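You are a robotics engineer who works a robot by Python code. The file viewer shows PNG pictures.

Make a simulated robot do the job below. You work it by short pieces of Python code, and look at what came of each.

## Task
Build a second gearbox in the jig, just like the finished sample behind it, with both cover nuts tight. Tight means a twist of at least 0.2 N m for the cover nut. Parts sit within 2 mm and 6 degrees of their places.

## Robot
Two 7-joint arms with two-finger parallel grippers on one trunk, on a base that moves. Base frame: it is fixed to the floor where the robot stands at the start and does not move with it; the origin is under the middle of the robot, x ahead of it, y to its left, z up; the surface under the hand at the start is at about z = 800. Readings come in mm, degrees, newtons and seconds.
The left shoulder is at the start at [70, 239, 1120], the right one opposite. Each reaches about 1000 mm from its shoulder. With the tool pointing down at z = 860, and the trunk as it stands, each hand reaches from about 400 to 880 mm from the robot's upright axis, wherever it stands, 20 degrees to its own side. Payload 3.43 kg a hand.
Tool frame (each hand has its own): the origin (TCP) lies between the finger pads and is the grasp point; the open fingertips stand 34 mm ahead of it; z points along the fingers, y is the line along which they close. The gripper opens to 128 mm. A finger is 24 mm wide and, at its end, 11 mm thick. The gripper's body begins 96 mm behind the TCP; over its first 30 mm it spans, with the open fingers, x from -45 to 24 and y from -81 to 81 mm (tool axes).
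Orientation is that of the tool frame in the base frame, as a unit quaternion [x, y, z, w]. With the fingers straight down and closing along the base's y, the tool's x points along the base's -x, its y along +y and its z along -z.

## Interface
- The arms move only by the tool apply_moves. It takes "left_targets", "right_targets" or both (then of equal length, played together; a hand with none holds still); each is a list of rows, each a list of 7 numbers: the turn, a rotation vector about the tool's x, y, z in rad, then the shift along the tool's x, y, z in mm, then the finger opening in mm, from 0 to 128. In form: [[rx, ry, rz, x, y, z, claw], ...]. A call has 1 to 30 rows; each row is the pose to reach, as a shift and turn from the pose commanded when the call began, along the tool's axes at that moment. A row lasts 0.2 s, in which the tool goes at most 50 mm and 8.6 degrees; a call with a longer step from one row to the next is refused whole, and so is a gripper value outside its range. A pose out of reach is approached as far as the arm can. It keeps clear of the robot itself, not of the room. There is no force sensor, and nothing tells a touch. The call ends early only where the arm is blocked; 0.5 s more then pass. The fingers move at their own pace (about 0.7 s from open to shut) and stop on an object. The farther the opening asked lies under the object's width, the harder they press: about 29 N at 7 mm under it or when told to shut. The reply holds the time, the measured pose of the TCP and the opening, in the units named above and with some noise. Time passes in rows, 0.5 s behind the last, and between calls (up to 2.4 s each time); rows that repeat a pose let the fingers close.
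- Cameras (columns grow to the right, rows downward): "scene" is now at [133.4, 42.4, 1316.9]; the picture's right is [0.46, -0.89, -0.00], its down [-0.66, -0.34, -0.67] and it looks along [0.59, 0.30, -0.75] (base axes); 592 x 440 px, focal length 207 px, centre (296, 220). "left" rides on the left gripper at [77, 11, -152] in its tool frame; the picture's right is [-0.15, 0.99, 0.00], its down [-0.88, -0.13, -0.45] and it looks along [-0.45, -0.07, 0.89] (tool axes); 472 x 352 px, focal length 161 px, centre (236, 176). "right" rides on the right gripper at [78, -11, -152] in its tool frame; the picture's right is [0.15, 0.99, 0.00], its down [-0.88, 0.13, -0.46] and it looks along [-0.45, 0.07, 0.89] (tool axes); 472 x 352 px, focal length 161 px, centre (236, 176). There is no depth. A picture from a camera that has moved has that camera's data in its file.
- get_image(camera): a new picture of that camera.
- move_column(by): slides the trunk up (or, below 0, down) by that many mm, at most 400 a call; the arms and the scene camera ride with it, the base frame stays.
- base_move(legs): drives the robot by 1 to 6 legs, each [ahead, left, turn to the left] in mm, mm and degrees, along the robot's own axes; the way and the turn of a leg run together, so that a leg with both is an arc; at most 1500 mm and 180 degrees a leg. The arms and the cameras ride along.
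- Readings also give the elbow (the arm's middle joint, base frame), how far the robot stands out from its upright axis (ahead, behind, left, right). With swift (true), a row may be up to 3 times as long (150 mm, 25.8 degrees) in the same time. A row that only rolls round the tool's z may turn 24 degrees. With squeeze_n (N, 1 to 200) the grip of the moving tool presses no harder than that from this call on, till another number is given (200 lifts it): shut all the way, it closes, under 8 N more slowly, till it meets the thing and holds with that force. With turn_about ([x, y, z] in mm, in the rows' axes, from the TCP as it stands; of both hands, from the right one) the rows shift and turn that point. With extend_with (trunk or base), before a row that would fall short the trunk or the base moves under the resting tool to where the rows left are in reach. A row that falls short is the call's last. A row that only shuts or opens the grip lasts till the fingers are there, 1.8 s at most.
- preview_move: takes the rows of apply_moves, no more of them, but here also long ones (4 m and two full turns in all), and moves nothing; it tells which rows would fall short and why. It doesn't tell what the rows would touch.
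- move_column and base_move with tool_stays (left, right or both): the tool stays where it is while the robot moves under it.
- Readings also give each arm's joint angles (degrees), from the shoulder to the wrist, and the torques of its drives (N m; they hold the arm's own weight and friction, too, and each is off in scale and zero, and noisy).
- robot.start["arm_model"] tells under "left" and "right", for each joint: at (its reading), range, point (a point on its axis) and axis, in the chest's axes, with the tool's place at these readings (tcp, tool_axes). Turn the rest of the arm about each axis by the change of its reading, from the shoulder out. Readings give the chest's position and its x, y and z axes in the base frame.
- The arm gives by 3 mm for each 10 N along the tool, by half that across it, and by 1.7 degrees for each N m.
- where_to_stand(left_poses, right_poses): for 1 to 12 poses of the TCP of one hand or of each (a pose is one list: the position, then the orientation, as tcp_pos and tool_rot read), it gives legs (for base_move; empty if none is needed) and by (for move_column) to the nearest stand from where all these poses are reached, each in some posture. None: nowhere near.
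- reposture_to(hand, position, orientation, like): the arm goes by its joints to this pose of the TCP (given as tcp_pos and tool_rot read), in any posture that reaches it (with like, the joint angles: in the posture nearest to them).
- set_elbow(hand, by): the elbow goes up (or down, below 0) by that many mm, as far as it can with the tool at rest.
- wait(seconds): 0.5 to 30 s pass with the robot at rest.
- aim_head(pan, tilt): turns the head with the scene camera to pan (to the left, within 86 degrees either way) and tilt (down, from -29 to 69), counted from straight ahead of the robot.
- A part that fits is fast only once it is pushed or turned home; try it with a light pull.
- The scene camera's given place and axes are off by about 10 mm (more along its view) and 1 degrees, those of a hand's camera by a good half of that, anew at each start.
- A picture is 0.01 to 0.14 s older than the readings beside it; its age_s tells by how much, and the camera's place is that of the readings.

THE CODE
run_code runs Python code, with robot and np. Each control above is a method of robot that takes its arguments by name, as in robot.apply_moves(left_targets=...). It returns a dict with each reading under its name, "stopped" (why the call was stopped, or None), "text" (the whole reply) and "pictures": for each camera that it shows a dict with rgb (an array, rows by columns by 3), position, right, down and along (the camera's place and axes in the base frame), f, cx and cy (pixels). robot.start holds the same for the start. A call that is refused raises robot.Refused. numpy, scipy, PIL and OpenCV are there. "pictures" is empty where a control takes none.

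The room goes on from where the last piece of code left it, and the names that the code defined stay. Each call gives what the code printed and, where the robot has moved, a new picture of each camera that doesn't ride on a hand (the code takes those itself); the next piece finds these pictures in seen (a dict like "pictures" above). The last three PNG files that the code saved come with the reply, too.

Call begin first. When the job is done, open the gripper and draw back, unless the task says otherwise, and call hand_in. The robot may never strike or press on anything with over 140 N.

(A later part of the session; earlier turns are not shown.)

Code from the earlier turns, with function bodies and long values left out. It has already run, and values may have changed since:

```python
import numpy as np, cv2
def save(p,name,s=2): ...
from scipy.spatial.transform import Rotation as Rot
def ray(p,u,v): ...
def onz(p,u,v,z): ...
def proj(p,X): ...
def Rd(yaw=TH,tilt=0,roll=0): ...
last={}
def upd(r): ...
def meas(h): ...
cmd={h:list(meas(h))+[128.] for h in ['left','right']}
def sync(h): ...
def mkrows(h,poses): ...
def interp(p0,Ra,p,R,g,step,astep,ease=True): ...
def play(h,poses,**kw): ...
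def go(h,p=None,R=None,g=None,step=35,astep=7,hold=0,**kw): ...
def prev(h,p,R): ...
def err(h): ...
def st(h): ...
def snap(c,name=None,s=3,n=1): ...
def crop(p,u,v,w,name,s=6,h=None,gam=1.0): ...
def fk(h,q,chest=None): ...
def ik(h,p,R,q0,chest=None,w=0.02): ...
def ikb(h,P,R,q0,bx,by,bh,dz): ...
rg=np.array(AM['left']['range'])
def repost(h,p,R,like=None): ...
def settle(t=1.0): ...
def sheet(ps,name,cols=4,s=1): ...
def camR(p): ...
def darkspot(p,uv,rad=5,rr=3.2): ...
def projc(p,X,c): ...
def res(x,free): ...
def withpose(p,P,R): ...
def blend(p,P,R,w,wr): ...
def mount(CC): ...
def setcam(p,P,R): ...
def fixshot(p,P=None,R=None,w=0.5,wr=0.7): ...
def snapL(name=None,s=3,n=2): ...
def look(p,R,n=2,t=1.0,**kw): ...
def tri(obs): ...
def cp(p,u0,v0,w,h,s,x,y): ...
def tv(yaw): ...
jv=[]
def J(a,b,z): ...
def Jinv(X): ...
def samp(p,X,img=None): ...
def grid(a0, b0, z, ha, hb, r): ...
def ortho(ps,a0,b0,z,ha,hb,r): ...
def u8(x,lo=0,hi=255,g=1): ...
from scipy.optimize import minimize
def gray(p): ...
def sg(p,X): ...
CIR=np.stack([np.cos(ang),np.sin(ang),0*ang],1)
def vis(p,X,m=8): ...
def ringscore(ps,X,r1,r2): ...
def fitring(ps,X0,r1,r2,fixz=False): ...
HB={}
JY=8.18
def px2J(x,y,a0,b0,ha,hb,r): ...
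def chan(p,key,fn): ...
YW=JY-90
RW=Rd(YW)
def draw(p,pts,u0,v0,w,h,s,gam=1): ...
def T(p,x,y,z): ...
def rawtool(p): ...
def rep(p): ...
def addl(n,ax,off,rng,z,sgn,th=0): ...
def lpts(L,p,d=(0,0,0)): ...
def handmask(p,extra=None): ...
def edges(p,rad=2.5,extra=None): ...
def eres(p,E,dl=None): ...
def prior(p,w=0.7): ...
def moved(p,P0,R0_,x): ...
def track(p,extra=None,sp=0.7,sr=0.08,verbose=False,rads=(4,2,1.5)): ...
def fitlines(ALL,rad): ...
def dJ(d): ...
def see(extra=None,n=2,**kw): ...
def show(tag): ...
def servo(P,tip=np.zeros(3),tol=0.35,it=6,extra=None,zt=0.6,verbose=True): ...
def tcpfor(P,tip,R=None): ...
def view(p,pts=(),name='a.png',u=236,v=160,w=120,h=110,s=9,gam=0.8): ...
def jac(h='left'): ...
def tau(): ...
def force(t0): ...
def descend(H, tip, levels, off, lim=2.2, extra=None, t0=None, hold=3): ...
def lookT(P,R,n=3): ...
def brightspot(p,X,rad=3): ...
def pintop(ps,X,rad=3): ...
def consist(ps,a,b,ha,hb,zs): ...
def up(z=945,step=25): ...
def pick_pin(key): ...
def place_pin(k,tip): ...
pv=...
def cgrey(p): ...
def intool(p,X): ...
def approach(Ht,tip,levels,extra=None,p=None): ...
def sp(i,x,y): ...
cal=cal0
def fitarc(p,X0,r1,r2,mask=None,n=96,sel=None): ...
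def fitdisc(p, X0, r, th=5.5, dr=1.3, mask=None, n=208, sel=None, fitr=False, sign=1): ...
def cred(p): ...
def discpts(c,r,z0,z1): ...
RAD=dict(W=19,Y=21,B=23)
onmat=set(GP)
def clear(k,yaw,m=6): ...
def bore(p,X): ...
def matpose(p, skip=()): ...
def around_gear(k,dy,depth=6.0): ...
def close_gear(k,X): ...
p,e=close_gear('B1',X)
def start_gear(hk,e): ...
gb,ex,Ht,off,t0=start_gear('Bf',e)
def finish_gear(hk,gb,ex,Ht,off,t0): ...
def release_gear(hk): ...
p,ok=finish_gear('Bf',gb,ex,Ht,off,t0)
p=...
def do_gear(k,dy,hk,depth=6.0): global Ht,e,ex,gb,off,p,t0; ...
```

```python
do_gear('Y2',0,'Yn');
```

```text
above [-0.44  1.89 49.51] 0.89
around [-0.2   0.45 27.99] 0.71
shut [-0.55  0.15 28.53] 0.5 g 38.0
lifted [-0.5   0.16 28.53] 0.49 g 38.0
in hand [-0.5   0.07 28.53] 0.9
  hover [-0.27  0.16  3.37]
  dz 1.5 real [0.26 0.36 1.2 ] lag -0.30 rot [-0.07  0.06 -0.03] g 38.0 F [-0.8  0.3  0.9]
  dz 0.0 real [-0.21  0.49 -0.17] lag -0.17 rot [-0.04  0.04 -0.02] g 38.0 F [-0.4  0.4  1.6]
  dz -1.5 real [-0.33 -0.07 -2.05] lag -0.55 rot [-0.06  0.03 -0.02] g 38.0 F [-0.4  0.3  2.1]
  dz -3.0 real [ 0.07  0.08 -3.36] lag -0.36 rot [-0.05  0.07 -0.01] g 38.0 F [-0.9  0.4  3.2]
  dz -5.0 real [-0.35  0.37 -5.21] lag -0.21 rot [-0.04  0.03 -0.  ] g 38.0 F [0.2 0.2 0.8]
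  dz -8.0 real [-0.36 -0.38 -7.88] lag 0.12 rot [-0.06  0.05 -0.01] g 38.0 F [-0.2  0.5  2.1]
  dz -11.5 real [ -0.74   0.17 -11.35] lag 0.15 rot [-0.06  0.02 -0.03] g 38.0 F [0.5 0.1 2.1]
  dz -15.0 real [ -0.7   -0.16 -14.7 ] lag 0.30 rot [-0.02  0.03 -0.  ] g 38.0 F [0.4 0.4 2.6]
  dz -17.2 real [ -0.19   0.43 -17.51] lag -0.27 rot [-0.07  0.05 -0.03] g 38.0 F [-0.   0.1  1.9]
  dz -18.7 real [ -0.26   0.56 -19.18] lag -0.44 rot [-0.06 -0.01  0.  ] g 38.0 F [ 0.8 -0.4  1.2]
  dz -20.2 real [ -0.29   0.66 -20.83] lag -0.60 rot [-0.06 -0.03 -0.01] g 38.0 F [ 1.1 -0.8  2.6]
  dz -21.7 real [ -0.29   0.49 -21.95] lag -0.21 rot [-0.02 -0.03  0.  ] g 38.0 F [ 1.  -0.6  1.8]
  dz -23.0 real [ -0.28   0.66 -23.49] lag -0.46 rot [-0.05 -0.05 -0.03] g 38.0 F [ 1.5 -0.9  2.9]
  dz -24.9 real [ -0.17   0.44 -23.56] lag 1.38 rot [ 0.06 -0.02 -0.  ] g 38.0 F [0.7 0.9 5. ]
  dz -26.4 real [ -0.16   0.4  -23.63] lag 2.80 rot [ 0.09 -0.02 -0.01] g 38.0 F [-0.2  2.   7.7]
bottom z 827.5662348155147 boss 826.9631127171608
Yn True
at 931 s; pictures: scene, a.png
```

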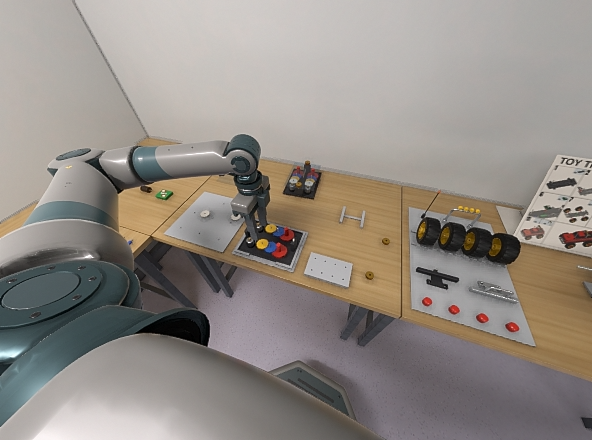

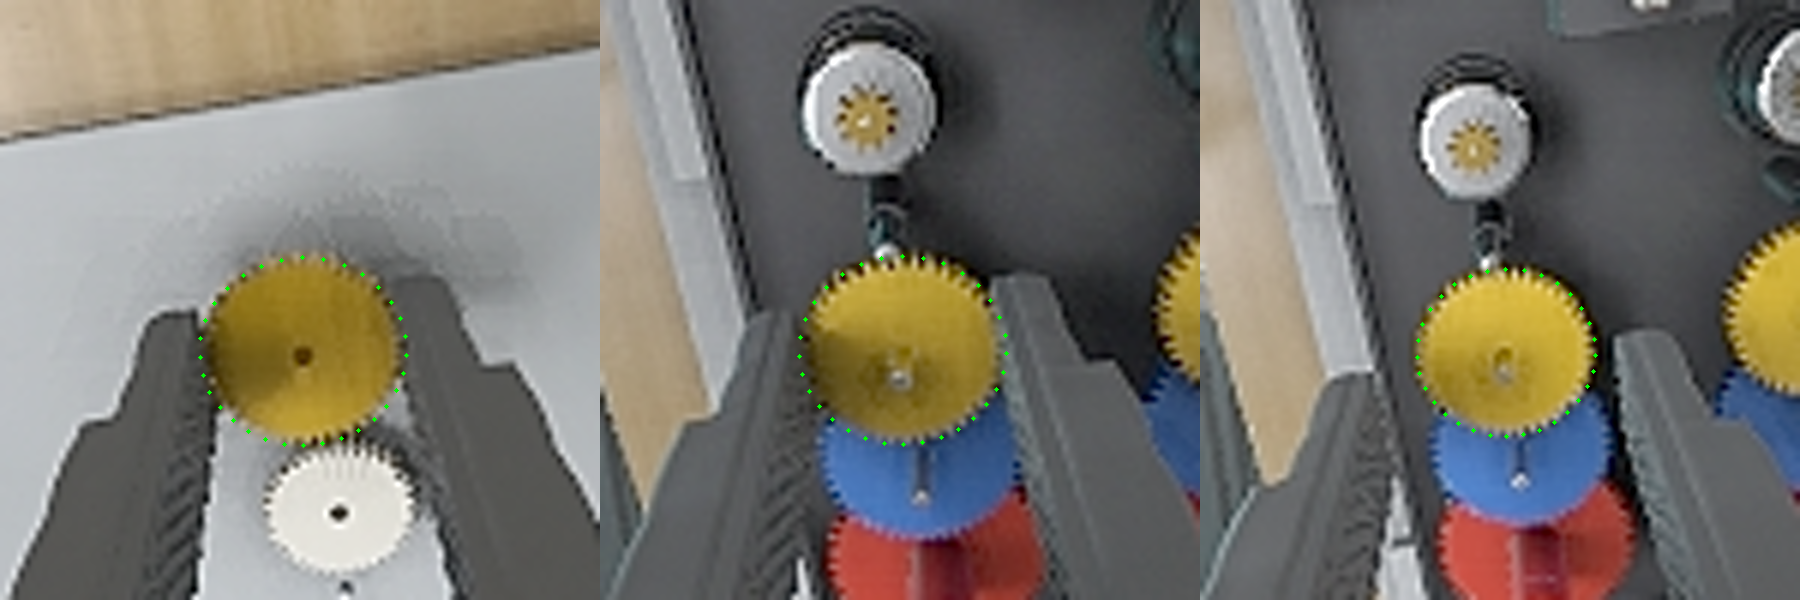

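```python
do_gear('W2',75,'Wf');
```

```text
above [-1.27 -0.58 49.12] 0.82
around [-0.52 -0.24 27.86] 0.75
shut [-0.9   0.02 27.35] 0.51 g 33.6
lifted [-0.89  0.01 27.35] 0.52 g 33.6
in hand [-0.97 -0.01 27.35] 1.01
  hover [-0.05  0.48  3.33]
  dz 1.5 real [-0.21 -0.31  1.79] lag 0.29 rot [ 0.11 -0.02  0.26] g 33.6 F [-0.3  0.4  0.5]
  dz 0.0 real [ 0.18 -0.26  0.58] lag 0.58 rot [ 0.18 -0.02  0.3 ] g 33.6 F [-0.1 -0.1 -0.1]
  dz -1.5 real [-0.25  0.03 -1.41] lag 0.09 rot [ 0.17 -0.06  0.28] g 33.6 F [-0.1  0.1  0.8]
  dz -3.0 real [ 0.67 -0.12 -2.59] lag 0.41 rot [ 0.14 -0.06  0.24] g 33.6 F [-0.1  0.1  0.3]
  dz -5.0 real [ 0.31  0.31 -4.33] lag 0.67 rot [ 0.14 -0.07  0.27] g 33.6 F [ 0.2  0.2 -0.2]
  dz -8.0 real [ 0.21 -0.13 -7.26] lag 0.74 rot [ 0.17 -0.04  0.29] g 33.6 F [-0.   0.3  0.3]
  dz -10.6 real [ -0.14   0.25 -10.09] lag 0.49 rot [ 0.17 -0.05  0.31] g 33.6 F [ 0.3 -0.1  0. ]
  dz -12.1 real [ -0.38   0.47 -12.2 ] lag -0.12 rot [ 0.1  -0.06  0.25] g 33.6 F [ 0.6 -0.4  0.3]
  dz -13.6 real [ -0.24   0.64 -13.72] lag -0.14 rot [ 0.   -0.01 -0.11] g 33.6 F [ 0.2 -0.6  0. ]
  dz -15.1 real [ -0.36   0.59 -15.3 ] lag -0.22 rot [-0.04 -0.08 -0.01] g 33.6 F [ 1.  -1.5  1.7]
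  dz -16.4 real [ -0.47   0.27 -15.79] lag 0.60 rot [ 0.06 -0.01  0.01] g 33.6 F [0.7 0.  0.4]
  dz -18.3 real [ -0.52   0.28 -17.49] lag 0.79 rot [-0.01 -0.07  0.01] g 33.6 F [ 1.  -0.8  1.5]
  dz -19.8 real [ -0.45   0.26 -17.51] lag 2.27 rot [0.07 0.05 0.02] g 33.6 F [-1.4  0.3  4. ]
bottom z 833.6857641377277 boss 833.6173081961617
Wf True
at 967 s; pictures: scene, a.png
```

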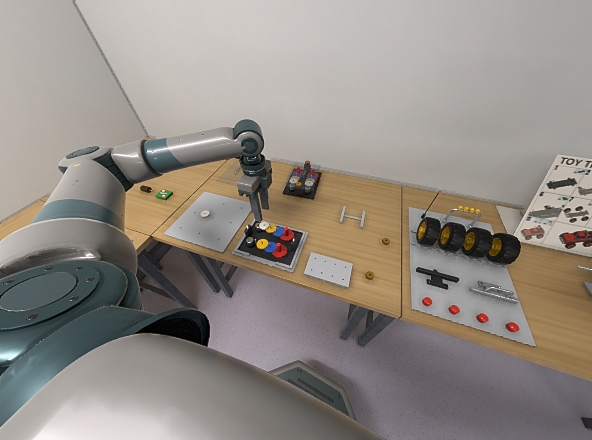

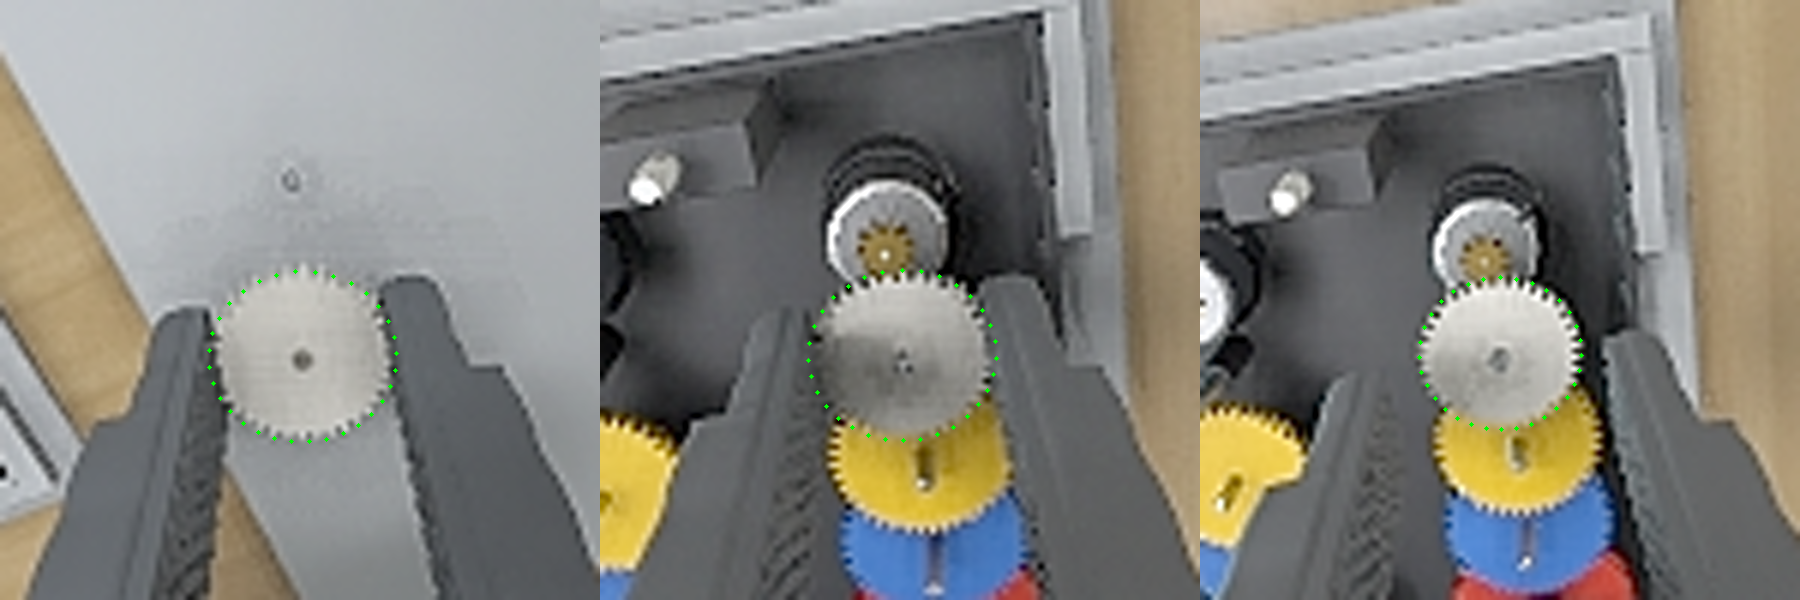

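```python
do_gear('W1',0,'Wn');
```

```text
above [-0.36  1.88 49.24] 0.61
around [-0.37 -0.45 28.04] 0.69
shut [-0.52  0.11 27.7 ] 0.27 g 33.8
lifted [-0.62  0.1  27.7 ] 0.21 g 33.8
in hand [-0.54  0.02 27.71] 1.11
  hover [-0.07  0.51  3.86]
  dz 1.5 real [-0.14 -0.05  2.1 ] lag 0.60 rot [-0.05  0.29 -0.01] g 33.8 F [ 0.3  0.1 -0.1]
  dz 0.0 real [ 0.73 -0.24  0.04] lag 0.04 rot [-0.04  0.25  0.  ] g 33.8 F [ 0.3  0.1 -1.3]
  dz -1.5 real [ 0.38  0.24 -1.93] lag -0.43 rot [-0.02  0.27  0.03] g 33.8 F [ 0.1 -0.1 -0.2]
  dz -3.0 real [-0.16  0.54 -3.19] lag -0.19 rot [-0.05  0.28  0.01] g 33.8 F [ 0.1 -0.   0.2]
  dz -5.0 real [ 0.58  0.26 -5.15] lag -0.15 rot [-0.05  0.25  0.  ] g 33.8 F [ 0.4 -0.1 -1.6]
  dz -8.0 real [ 0.17  0.46 -7.8 ] lag 0.20 rot [-0.03  0.29  0.  ] g 33.8 F [ 0.3 -0.1  0.1]
  dz -10.6 real [  0.13   0.03 -10.86] lag -0.30 rot [-0.03  0.25 -0.02] g 33.8 F [ 0.3  0.  -0.3]
  dz -12.1 real [ -0.24   0.42 -12.65] lag -0.59 rot [-0.06  0.2  -0.01] g 33.8 F [ 0.5 -0.5  0.1]
  dz -13.6 real [ -0.29   0.56 -14.37] lag -0.81 rot [-0.06  0.2   0.  ] g 33.8 F [ 1.3 -1.1  0.8]
  dz -15.1 real [  0.01   0.56 -15.7 ] lag -0.64 rot [-0.04  0.24 -0.01] g 33.8 F [ 0.3 -0.6 -0.1]
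  dz -16.4 real [  0.07   0.31 -16.59] lag -0.23 rot [-0.03  0.28  0.01] g 33.8 F [0.  0.1 0.5]
  dz -18.3 real [ -0.11   0.34 -17.69] lag 0.57 rot [-0.02  0.18 -0.  ] g 33.8 F [ 1.1 -0.5  2.4]
  dz -19.8 real [ -0.1    0.33 -17.71] lag 2.04 rot [-0.03  0.15  0.01] g 33.8 F [ 1.  -0.9  3.1]
bottom z 833.4858927541625 boss 833.6413661779853
Wn True
at 1004 s; pictures: scene, a.png
```

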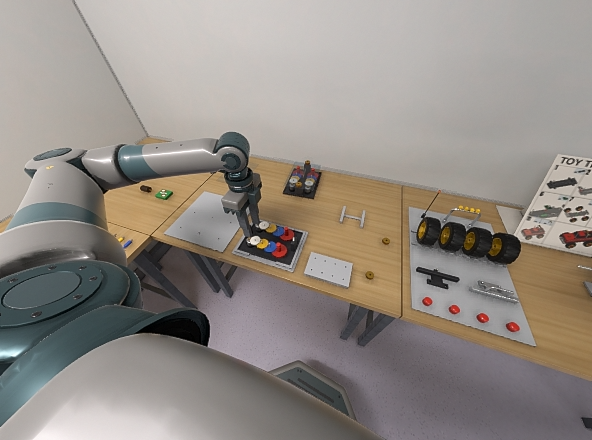

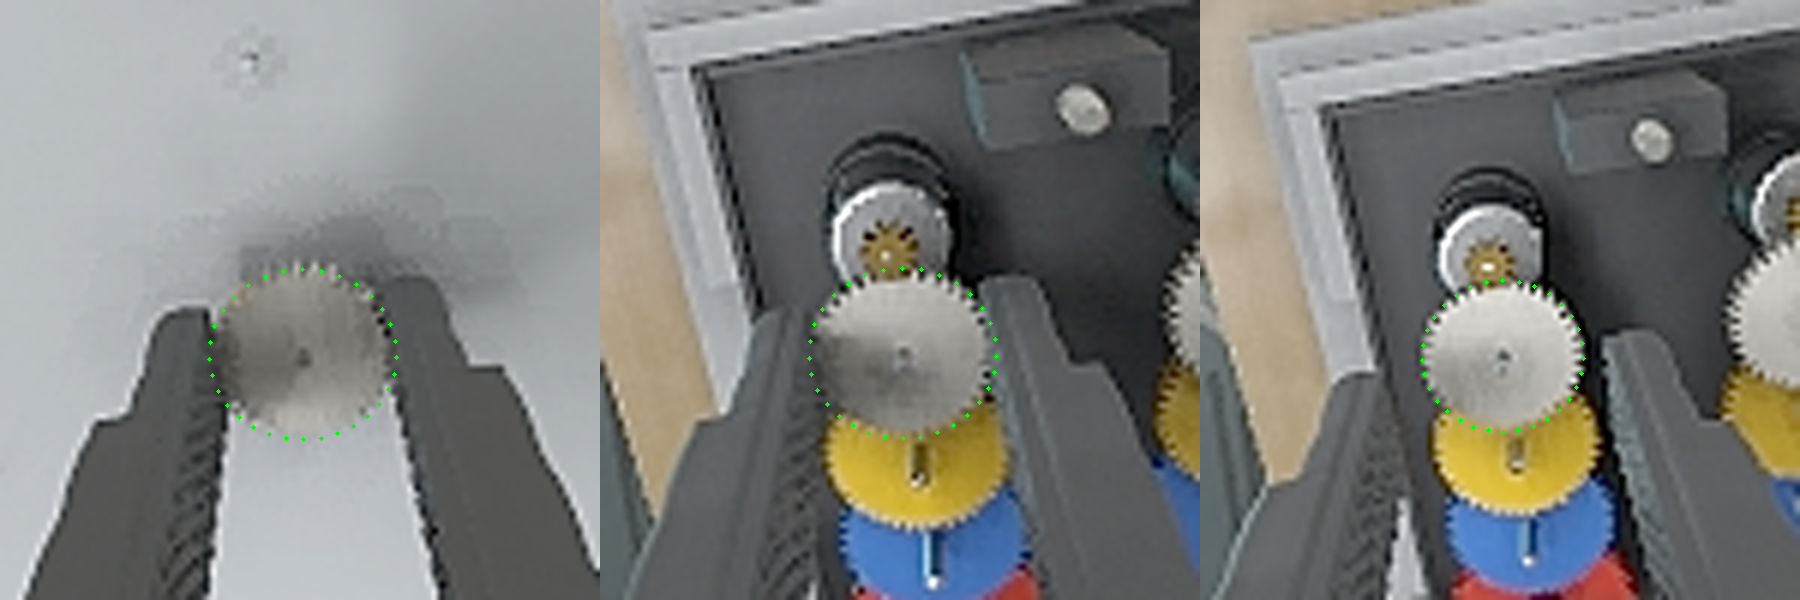

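```python
go('left',g=110)
av=[lookT(J(0,-20,918),Rd(YW,0)),lookT(J(0,-60,928),Rd(YW,22)),lookT(J(25,-30,925),Rd(JY-45,10)),lookT(J(45,0,918),Rd(JY,0)),lookT(J(55,0,928),Rd(JY,22)),lookT(J(0,40,925),Rd(JY+80,10)),lookT(J(0,0,930),Rd(JY-45,0)),lookT(J(-25,-20,922),Rd(JY-135,5)),lookT(J(-35,0,922),Rd(JY-180,8))]
go('left',J(0,0,950),RW)
sheet([u8(ortho(av,0,0,z,70,105,0.34),20,240,0.8) for z in [826,832.4,839,845.6,851,854,858,861,867]],'a.png',3)
```

```text
at 1034 s; pictures: scene, a.png
```

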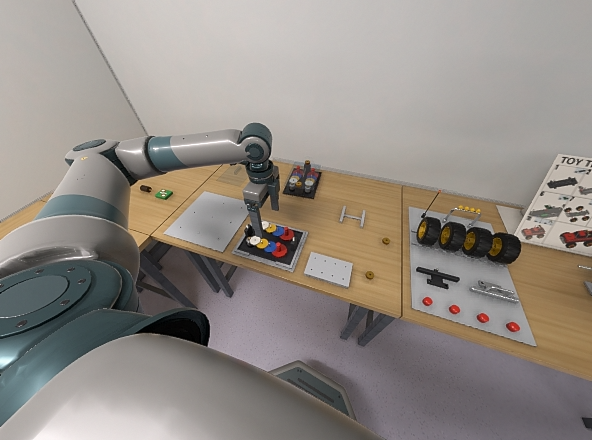

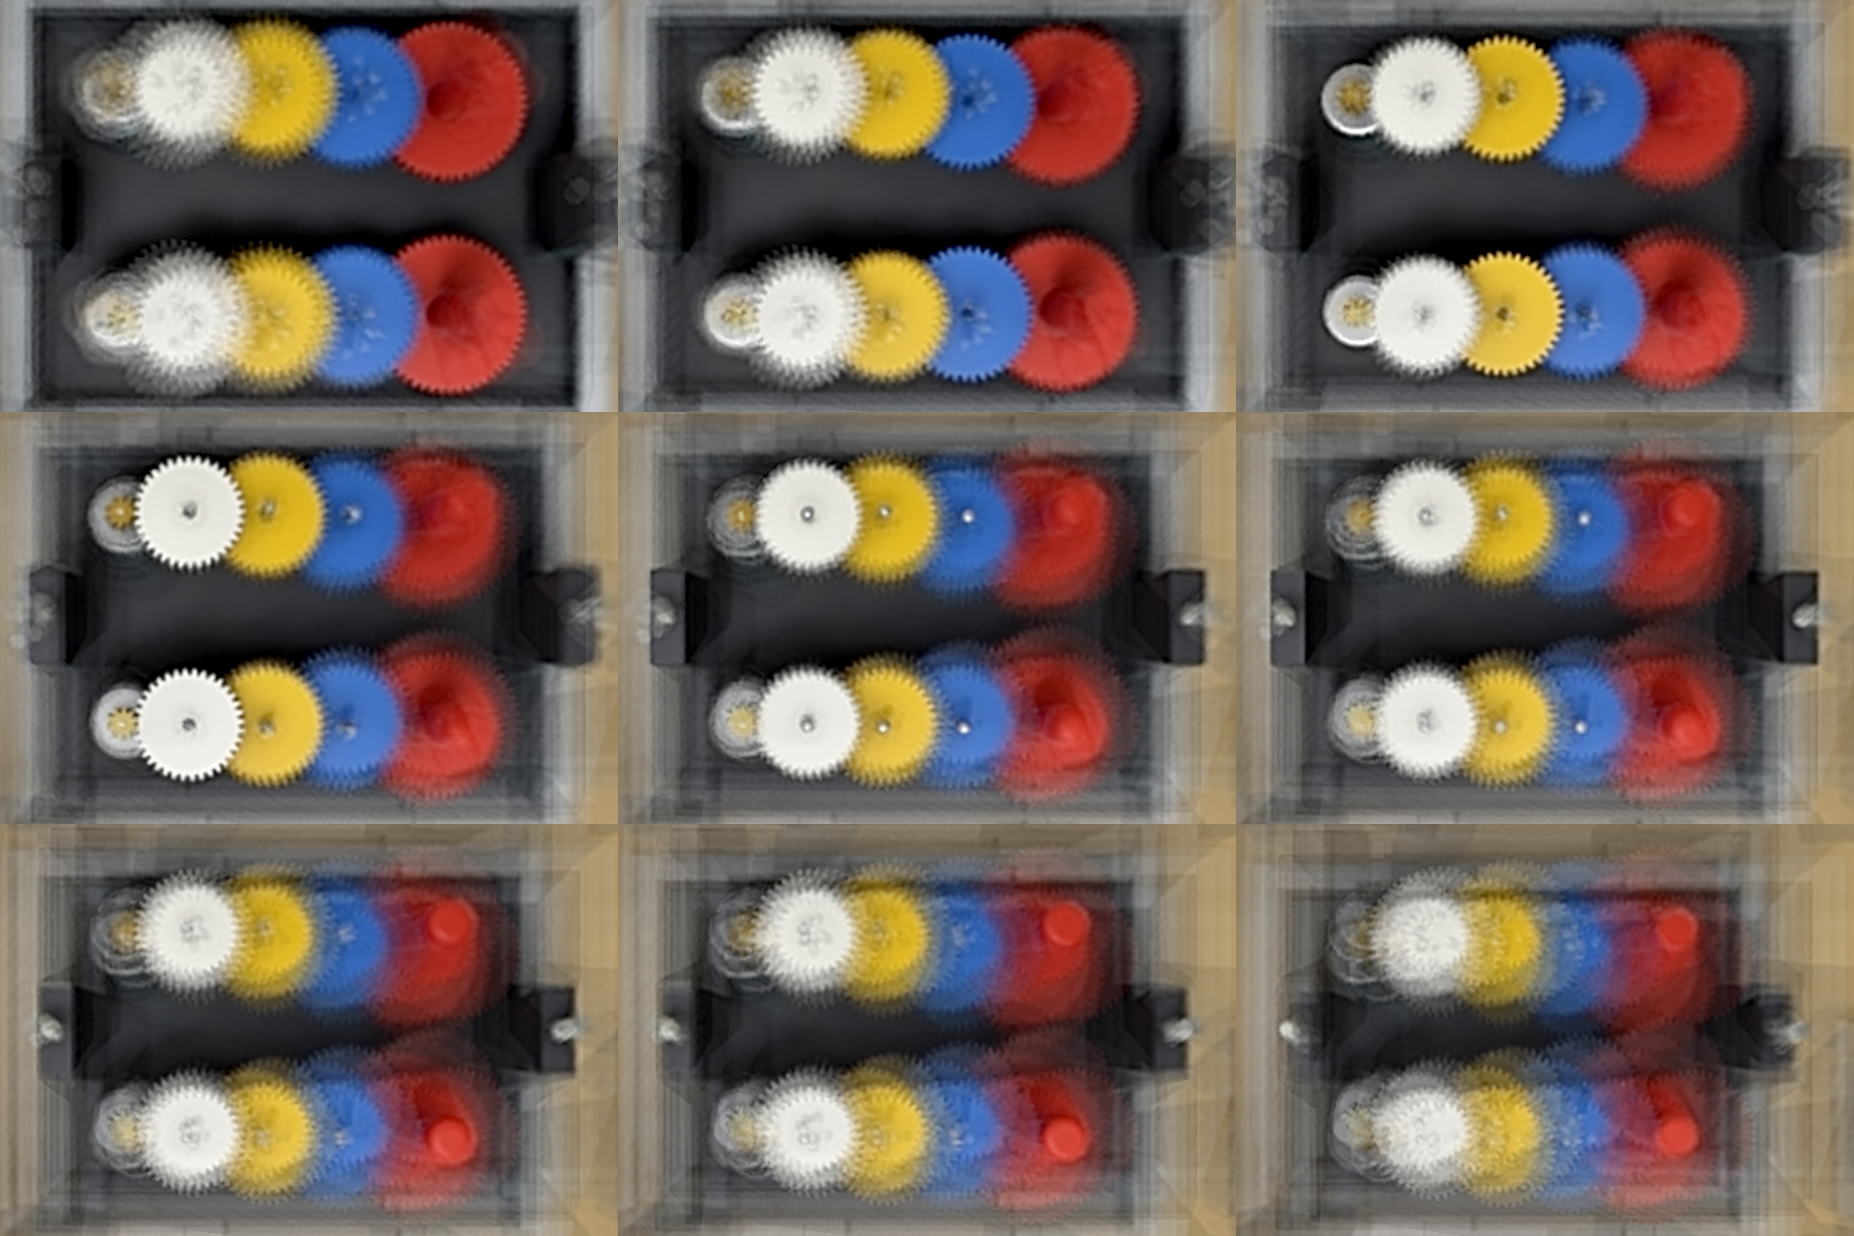

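```python
ims=[]
for b in (87.5,-87.5):
    for z in [853,858,863,866,868,870]:
        im=u8(ortho([q for q in jv+av+pv if vis(q,J(0,b,z))],0,b,z,9,9,0.06),20,250); im[150,::4]=[255,0,0]; im[::4,150]=[255,0,0]; ims.append(im)
sheet(ims,'a.png',6)
for b in (87.5,-87.5):
    for z in (856,861,865):
        X,sc=fitring(jv+av+pv,J(0,b,z),3.8,2.0,fixz=True); print(b,z,Jinv(X),round(sc,2))
for k in ['Rf','Rn']:
    X,sc=fitring(av,HB[k]+[0,0,40.5],7.6,5.6); print(k,Jinv(X),sc)
def pose7(P,R): return list(map(float,np.r_[P,Rot.from_matrix(R).as_quat()]))
print(robot.where_to_stand(left_poses=[pose7([775,705,845],Rd(JY)),pose7([775,705,950],Rd(JY)),pose7([790,705,900],Rd(JY-60)),pose7(J(0,0,890),RW)])['text'])
q=cal[9]; crop(q,190,230,120,'b.png',6); 
```

```text
87.5 856 [  0.06  86.96 856.  ] 0.52
87.5 861 [  0.26  87.42 861.  ] 0.37
87.5 865 [  0.39  87.32 865.  ] 0.38
-87.5 856 [ -0.19 -86.82 856.  ] 0.67
-87.5 861 [  0.38 -87.3  861.  ] 0.45
-87.5 865 [ -0.26 -86.3  865.  ] 0.34
Rf [ 35.86 -45.93 865.15] 0.2395765912233911
Rn [-37.19 -46.21 863.58] 0.27678962963051934
legs: [[150.0, 300.0, 0.0]]
by: 0.0
at 1034 s; pictures: scene, a.png, b.png
```

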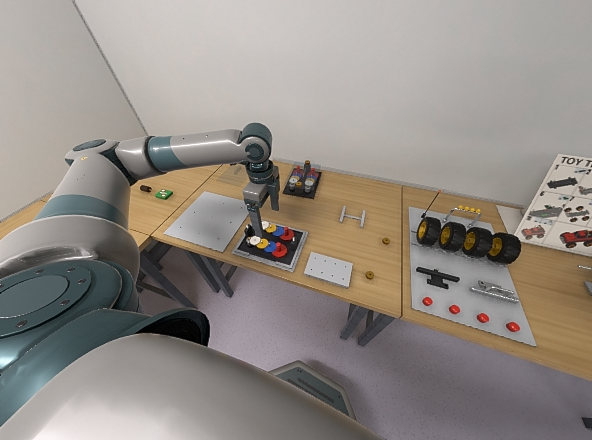

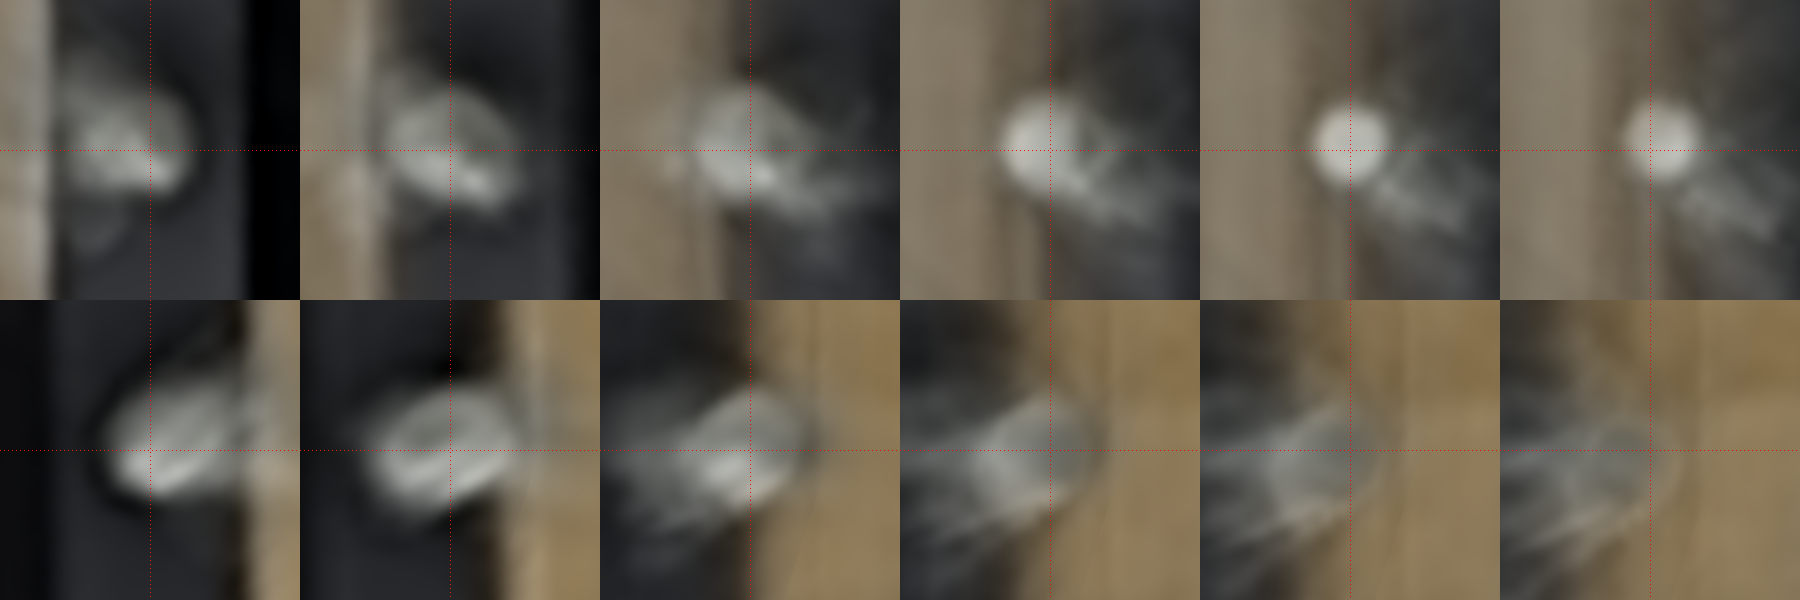

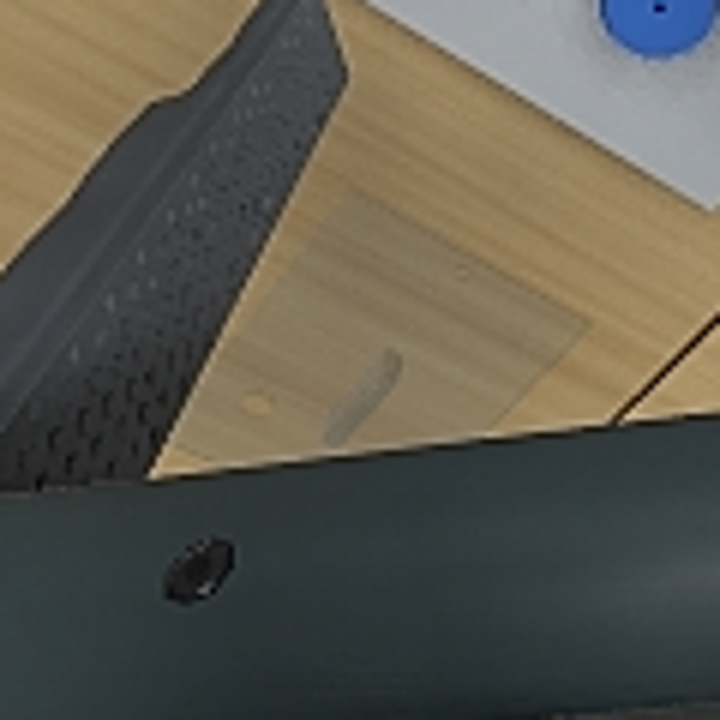

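```python
TT=dict(cover=([775,705,840],JY),coverhi=([800,705,930],JY),jig=(J(0,0,890),YW),studL=(J(0,87,895),YW),studR=(J(0,-87,895),YW),n1=([506,-20,835],YW),n2=([668,-41,835],YW))
print(last['chest position'])
for bx,by in [(0,200),(40,160),(50,220),(80,120)]:
    print(bx,by)
    for n,(P,yw) in TT.items():
        q,e_=ikb('left',P,Rd(yw),[75,50,-90,100,80,-80,30],bx,by,0,last['chest position'][2]-1120)
        print('   ',n,q.round(),round(e_,1),np.minimum(q-rg[:,0],rg[:,1]-q).min().round())
```

```text
[3.2, -0.4, 1222.3]
0 200
    cover [ 76.  25. -62.  12.  67. -81.  -6.] 0.3 10.0
    coverhi [ 83.  24. -58.  10.  60. -87.  -7.] 6.9 8.0
    jig [  86.   35. -102.  122.   80.  -80.    6.] 0.0 22.0
    studL [ 84.  48. -99. 127.  79. -81.  -2.] 0.0 17.0
    studR [  88.   23. -102.  115.   82.  -79.   11.] 0.0 29.0
    n1 [ 76. -13. -97.  75.  78. -83.   7.] 0.0 10.0
    n2 [ 75. -23. -90.  33.  77. -77. -25.] 17.2 0.0
40 160
    cover [ 74.  40. -78.  37.  82. -81.   4.] 0.0 34.0
    coverhi [ 83.  36. -82.  29.  84. -87.   0.] 0.0 27.0
    jig [  85.   42. -102.  131.   77.  -81.    8.] 0.0 13.0
    studL [ 82.  56. -98. 134.  77. -83.  -3.] 0.0 10.0
    studR [  87.   28. -103.  124.   80.  -79.   15.] 0.0 20.0
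    n1 [  77.   -7. -100.   89.   77.  -82.   16.] 0.0 16.0
    n2 [ 76. -16. -92.  48.  78. -83. -17.] 0.0 7.0
50 220
    cover [ 75.  43. -83.  53.  84. -80.  18.] 0.0 35.0
    coverhi [ 85.  41. -88.  48.  88. -86.  15.] 0.0 29.0
    jig [  86.   32. -104.  130.   78.  -80.   17.] 0.0 14.0
    studL [  84.   47. -101.  135.   76.  -82.    8.] 0.0 9.0
    studR [  88.   19. -104.  121.   81.  -79.   21.] 0.0 23.0
    n1 [ 75. -15. -98.  79.  77. -84.  14.] 0.0 8.0
    n2 [ 74. -23. -90.  41.  76. -80. -17.] 9.9 0.0
80 120
    cover [ 73.  48. -80.  46.  84. -80.   6.] 0.0 35.0
    coverhi [ 83.  46. -85.  42.  87. -86.   3.] 0.0 29.0
    jig [  83.   49. -101.  138.   74.  -83.    9.] 0.0 6.0
    studL [ 77.  65. -94. 140.  74. -84.  -6.] 0.0 4.0
    studR [  87.   34. -104.  133.   77.  -80.   19.] 0.0 11.0
    n1 [  78.   -3. -102.  101.   76.  -81.   24.] 0.0 20.0
    n2 [ 77.  -7. -96.  68.  79. -82.  -5.] 0.0 16.0
at 1034 s; pictures: none, as the robot has not moved
```

```python
go('left',[560,400,1000],Rd(JY-30))
r=upd(robot.base_move(legs=[[40,170,0]])); print(r['stopped'],last['robot x, y, heading']); settle(1.0)
sync('left'); sync('right')
def resync():
    p,R=meas('left'); r=repost('left',p.round(),R,last['left_joint angles'])
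r=repost('left',[620,580,1000],Rd(JY),last['left_joint angles']); st('left')
cv=[look([770,705,920],Rd(JY,0),n=3),look([830,715,915],Rd(JY,20),n=3),look([770,730,915],Rd(JY+60,10),n=3),look([775,680,915],Rd(JY-60,5),n=3)]
st('left')
sheet([q['rgb'][:220,86:386] for q in cv],'a.png',2,3)
```

```text
None [39.3, 168.2, -0.0]
left p [620.2 580.6 999.8] err [ 0.2  0.6 -0.2] [ 0.11  0.01 -0.03] g 109.6 q [77.1, 61.2, -69.4, 102.6, 85.6, -100.3, 48.2] t 1040.6
left p [774.5 680.4 914.1] err [-0.5  0.4 -0.9] [-0.29 -0.08  0.17] g 109.6 q [76.4, 46.9, -71.6, 54.3, 81.4, -87.6, -45.9] t 1054.4
at 1054 s; pictures: scene, a.png
```

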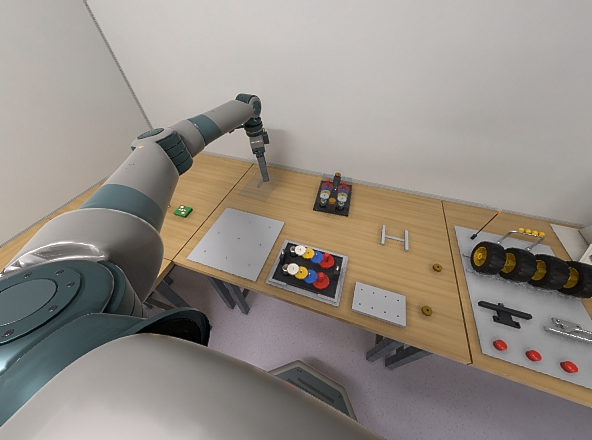

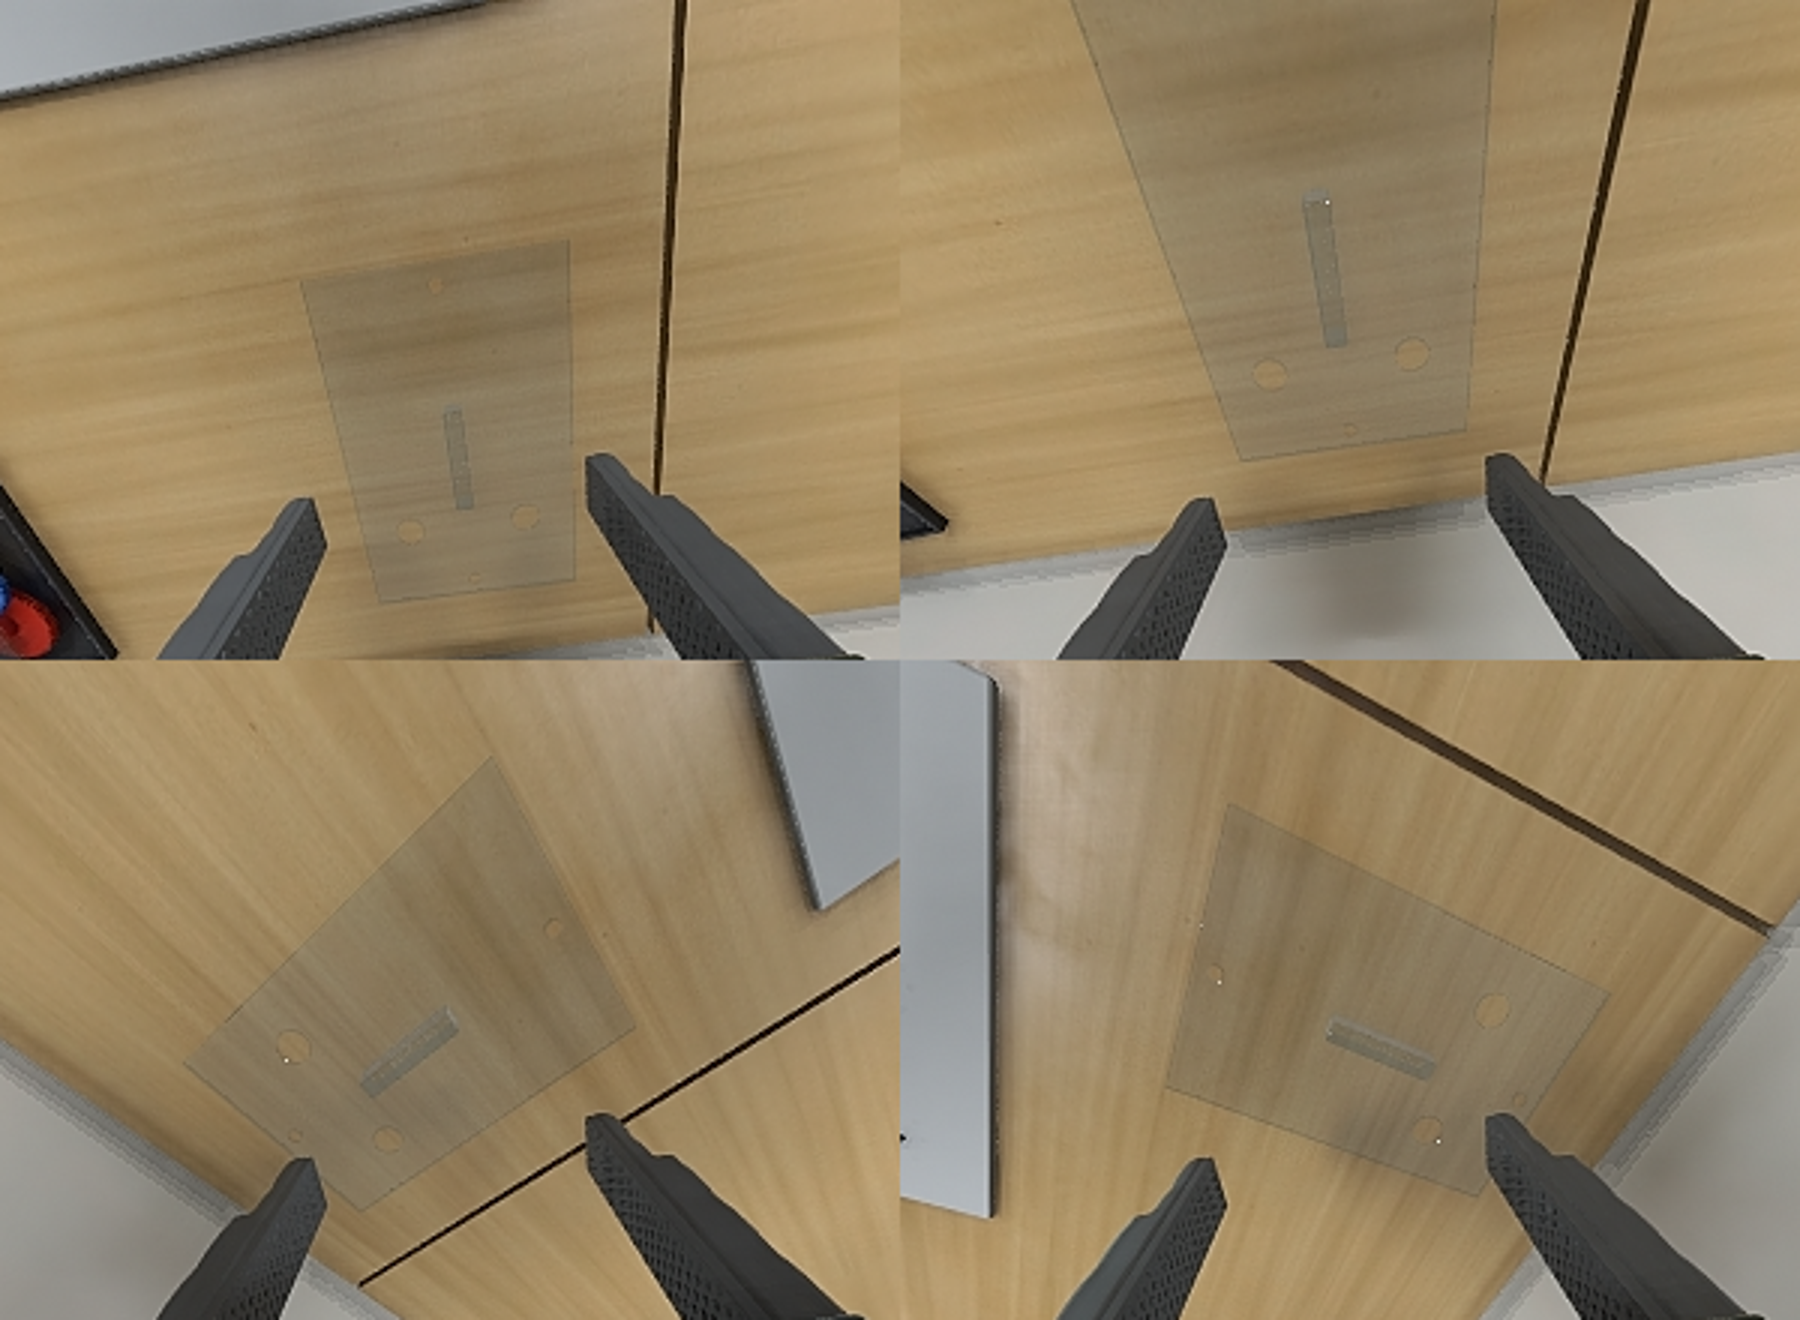

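```python
def sq(i,x,y): return (cv[i],86+(x%900)/3,(y%660)/3)
CN,r=tri([sq(0,436,286),sq(2,552,929),sq(3,1216,973)]); print(CN,r)
CF,r=tri([sq(0,474,578),sq(1,1350,429),sq(2,295,1136),sq(3,1518,1098)]); print(CF,r,np.linalg.norm(CF-CN))
CB1,r=tri([sq(0,411,532),sq(1,1270,375),sq(2,293,1047),sq(3,1428,1132)]); print(CB1,r)
CB2,r=tri([sq(0,525,516),sq(1,1412,353),sq(2,386,1139),sq(3,1492,1011)]); print(CB2,r)
Cc=(CN+CF)/2; a,b,_=Jinv(Cc); print(Jinv(Cc),np.degrees(np.arctan2(*(CF-CN)[1::-1])))
def br(im): return (im[...,2]+5)/(im[...,0]+5)
ims=[]
for z in [802,808,814,818,822]:
    o=ortho(cv,a,b,z,105,70,0.37); ims.append(np.repeat(u8(br(o),0.45,0.9)[...,None],3,2))
for z in [802,808,814,818,822]:
    o=ortho(cv,a+12,b,z,39,26,0.1375); ims.append(cv2.resize(u8(o,90,190),ims[0].shape[1::-1]))
sheet(ims,'a.png',5)
```

```text
[691.01 698.11 796.52] [[-0.2, 0.0], [0.5, -0.2], [0.5, 0.2]]
[865.66 720.7  798.22] [[0.3, -0.1], [-0.1, 0.0], [0.6, -0.5], [0.6, 0.7]] 176.11352395322805
[830.86 679.07 798.67] [[-0.3, 0.2], [-0.1, 0.2], [0.4, -0.2], [0.1, -0.3]]
[822.04 751.89 795.84] [[-0.0, 0.3], [-0.4, 0.2], [0.7, -0.4], [0.4, -0.1]]
[350.39 333.83 797.37] 7.371397923777146
at 1054 s; pictures: a.png
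```

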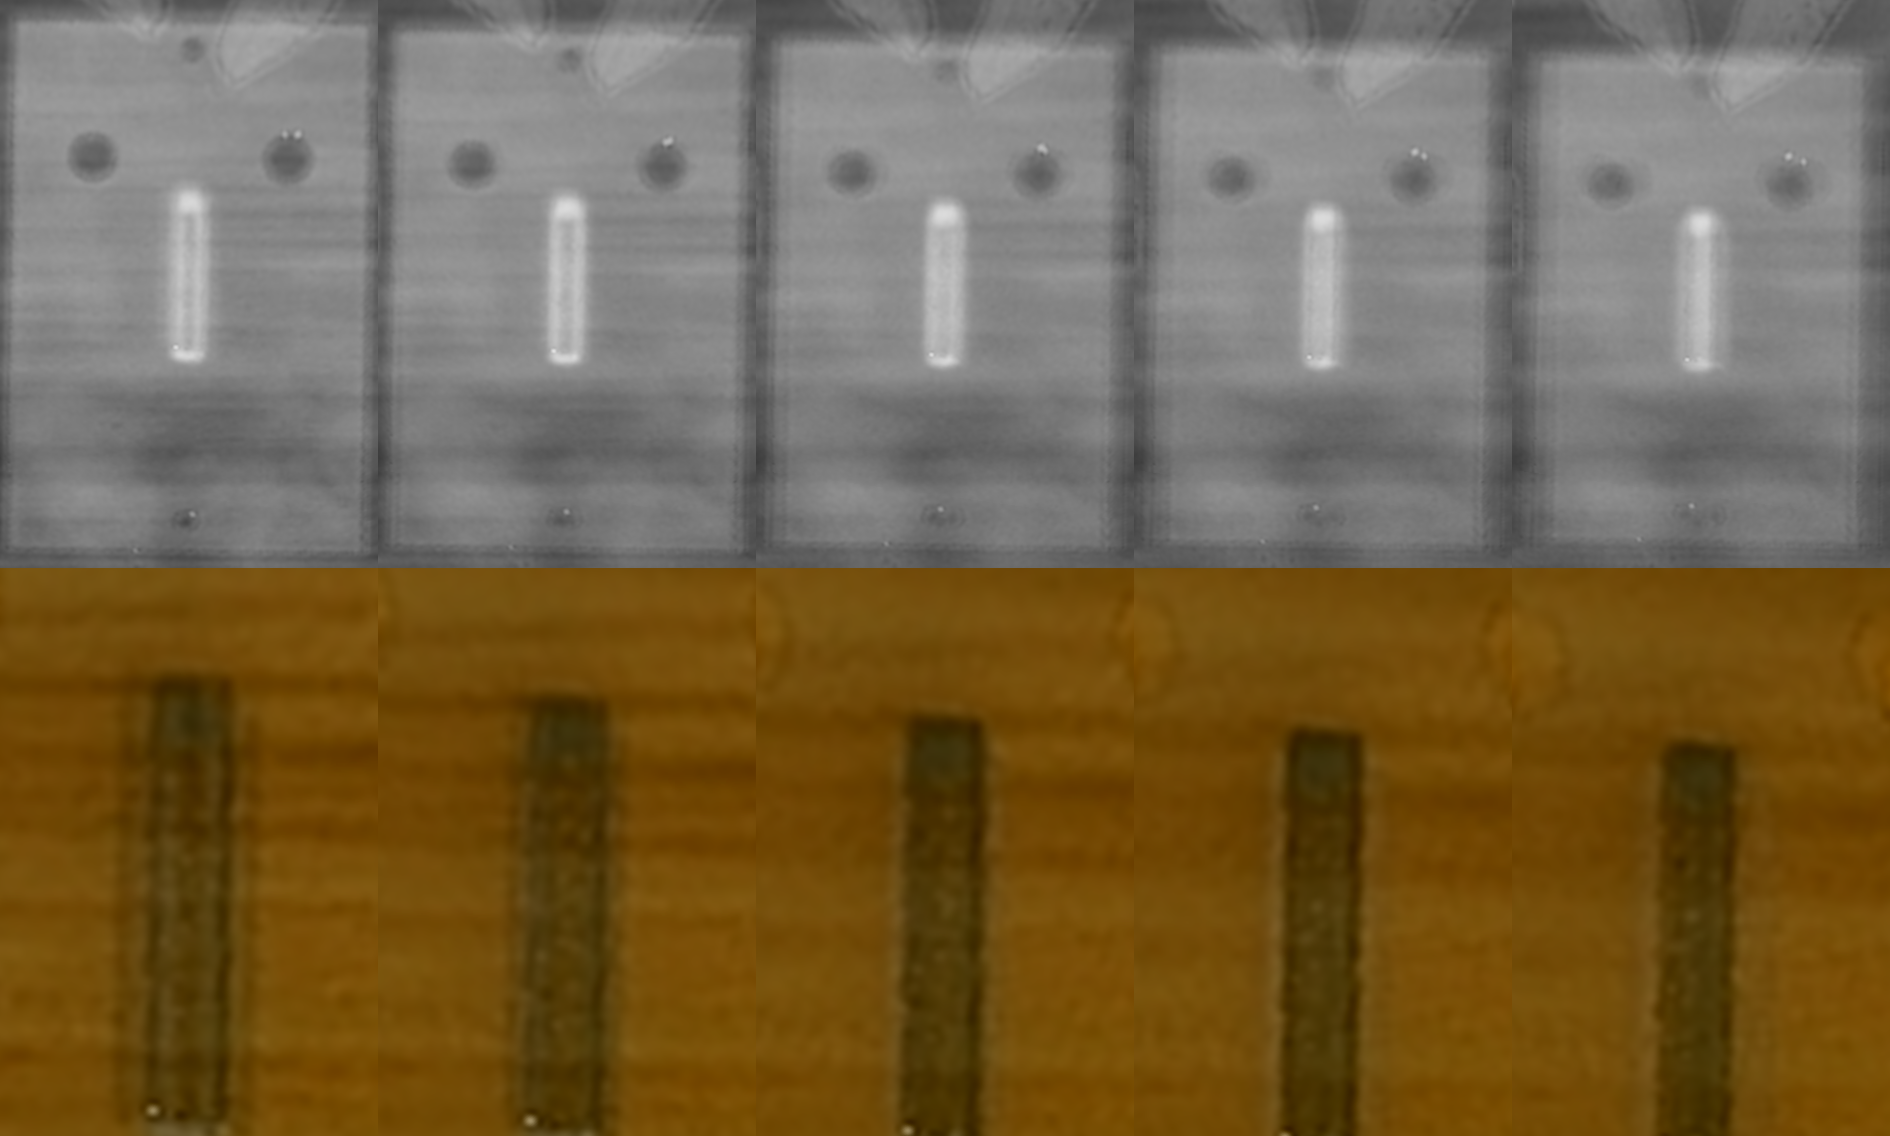

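```python
HOLES=[(87.3,0,4.2),(-87.3,0,4.2),(-47.2,36.3,8.6),(-47.2,-36.3,8.6)]  # along +b of the jig (motor end +), across
def cover_pts(C,yaw):
    u=-tv(yaw); w=tv(yaw+90)   # yaw: tool yaw that holds it square
    return [(C+u*x+w*y,r) for x,y,r in HOLES]
def fitcover(ps,C0,yaw0,fitz=False,use=(0,1,2,3),key=None):
    key=key or (lambda im:(im[...,2]+5)/(im[...,0]+5))
    qs=[chan(p,'c',key) for p in ps]; sel=[]
    for q in qs:
        m=handmask(q)
        for i,(X,r) in enumerate(cover_pts(C0,yaw0)):
            if i not in use: continue
            uv=proj(q,X+(r+1.5)*CIR); ok=(uv[:,0]>2)&(uv[:,0]<470)&(uv[:,1]>2)&(uv[:,1]<340)
            ui=np.clip(uv.astype(int),0,[471,351]); ok&=m[ui[:,1],ui[:,0]]==0
            if ok.mean()>0.6: sel.append((q,i,ok))
    def f(d):
        H=cover_pts(C0+np.r_[d[:2],d[3] if fitz else 0],yaw0+d[2]*0.5)
        return -np.mean([(sg(q,H[i][0]+(H[i][1]+1.1)*CIR[ok])-sg(q,H[i][0]+(H[i][1]-1.1)*CIR[ok])).mean() for q,i,ok in sel])
    n=4 if fitz else 3
    s=minimize(f,np.zeros(n),method='Nelder-Mead',options=dict(initial_simplex=np.vstack([np.zeros(n),np.eye(n)]),xatol=0.01,fatol=1e-7))
    return C0+np.r_[s.x[:2],s.x[3] if fitz else 0],yaw0+s.x[2]*0.5,-s.fun,[i for q,i,ok in sel]
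C0=np.array([Cc[0],Cc[1],802.])
CV,CY,sc,u_=fitcover(cv,C0,7.4,True); print(CV,CY,sc,u_)
for q in cv: print(fitcover([q],CV,CY,True))
RCV=Rd(CY)
go('left',[CV[0],CV[1],900],RCV,g=36)
p=look([CV[0],CV[1],865],RCV,step=15,n=3); r=fitcover([p],CV,CY,True); print(r,intool(p,r[0]))
view(p,[(x,(255,0,0)) for X,rr in cover_pts(*r[:2]) for x in X+rr*CIR[::2]],'a.png',w=200,h=200,s=5,v=130,gam=1);
```

```text
[778.1  710.5  801.17] 6.931032087651544 0.029338533792640977 [0, 1, 2, 3, 1, 2, 3, 0, 2, 3, 0, 2, 3]
(array([777.61, 708.98, 801.67]), np.float64(7.385324348143388), np.float64(0.02638737578167107), [0, 1, 2, 3])
(array([776.43, 710.25, 803.61]), np.float64(6.942205005979797), np.float64(0.034007511910778325), [1, 2, 3])
(array([779.24, 709.42, 800.36]), np.float64(6.12181204100261), np.float64(0.02706428843481341), [0, 2, 3])
(array([777.9 , 711.14, 802.37]), np.float64(7.206830773527179), np.float64(0.03939169556022063), [0, 2, 3])
(array([779.25, 710.13, 802.96]), np.float64(7.28551158730332), np.float64(0.02983613617701414), [0, 1]) [-1.27 -0.82 61.4 ]
at 1059 s; pictures: scene, a.png
```

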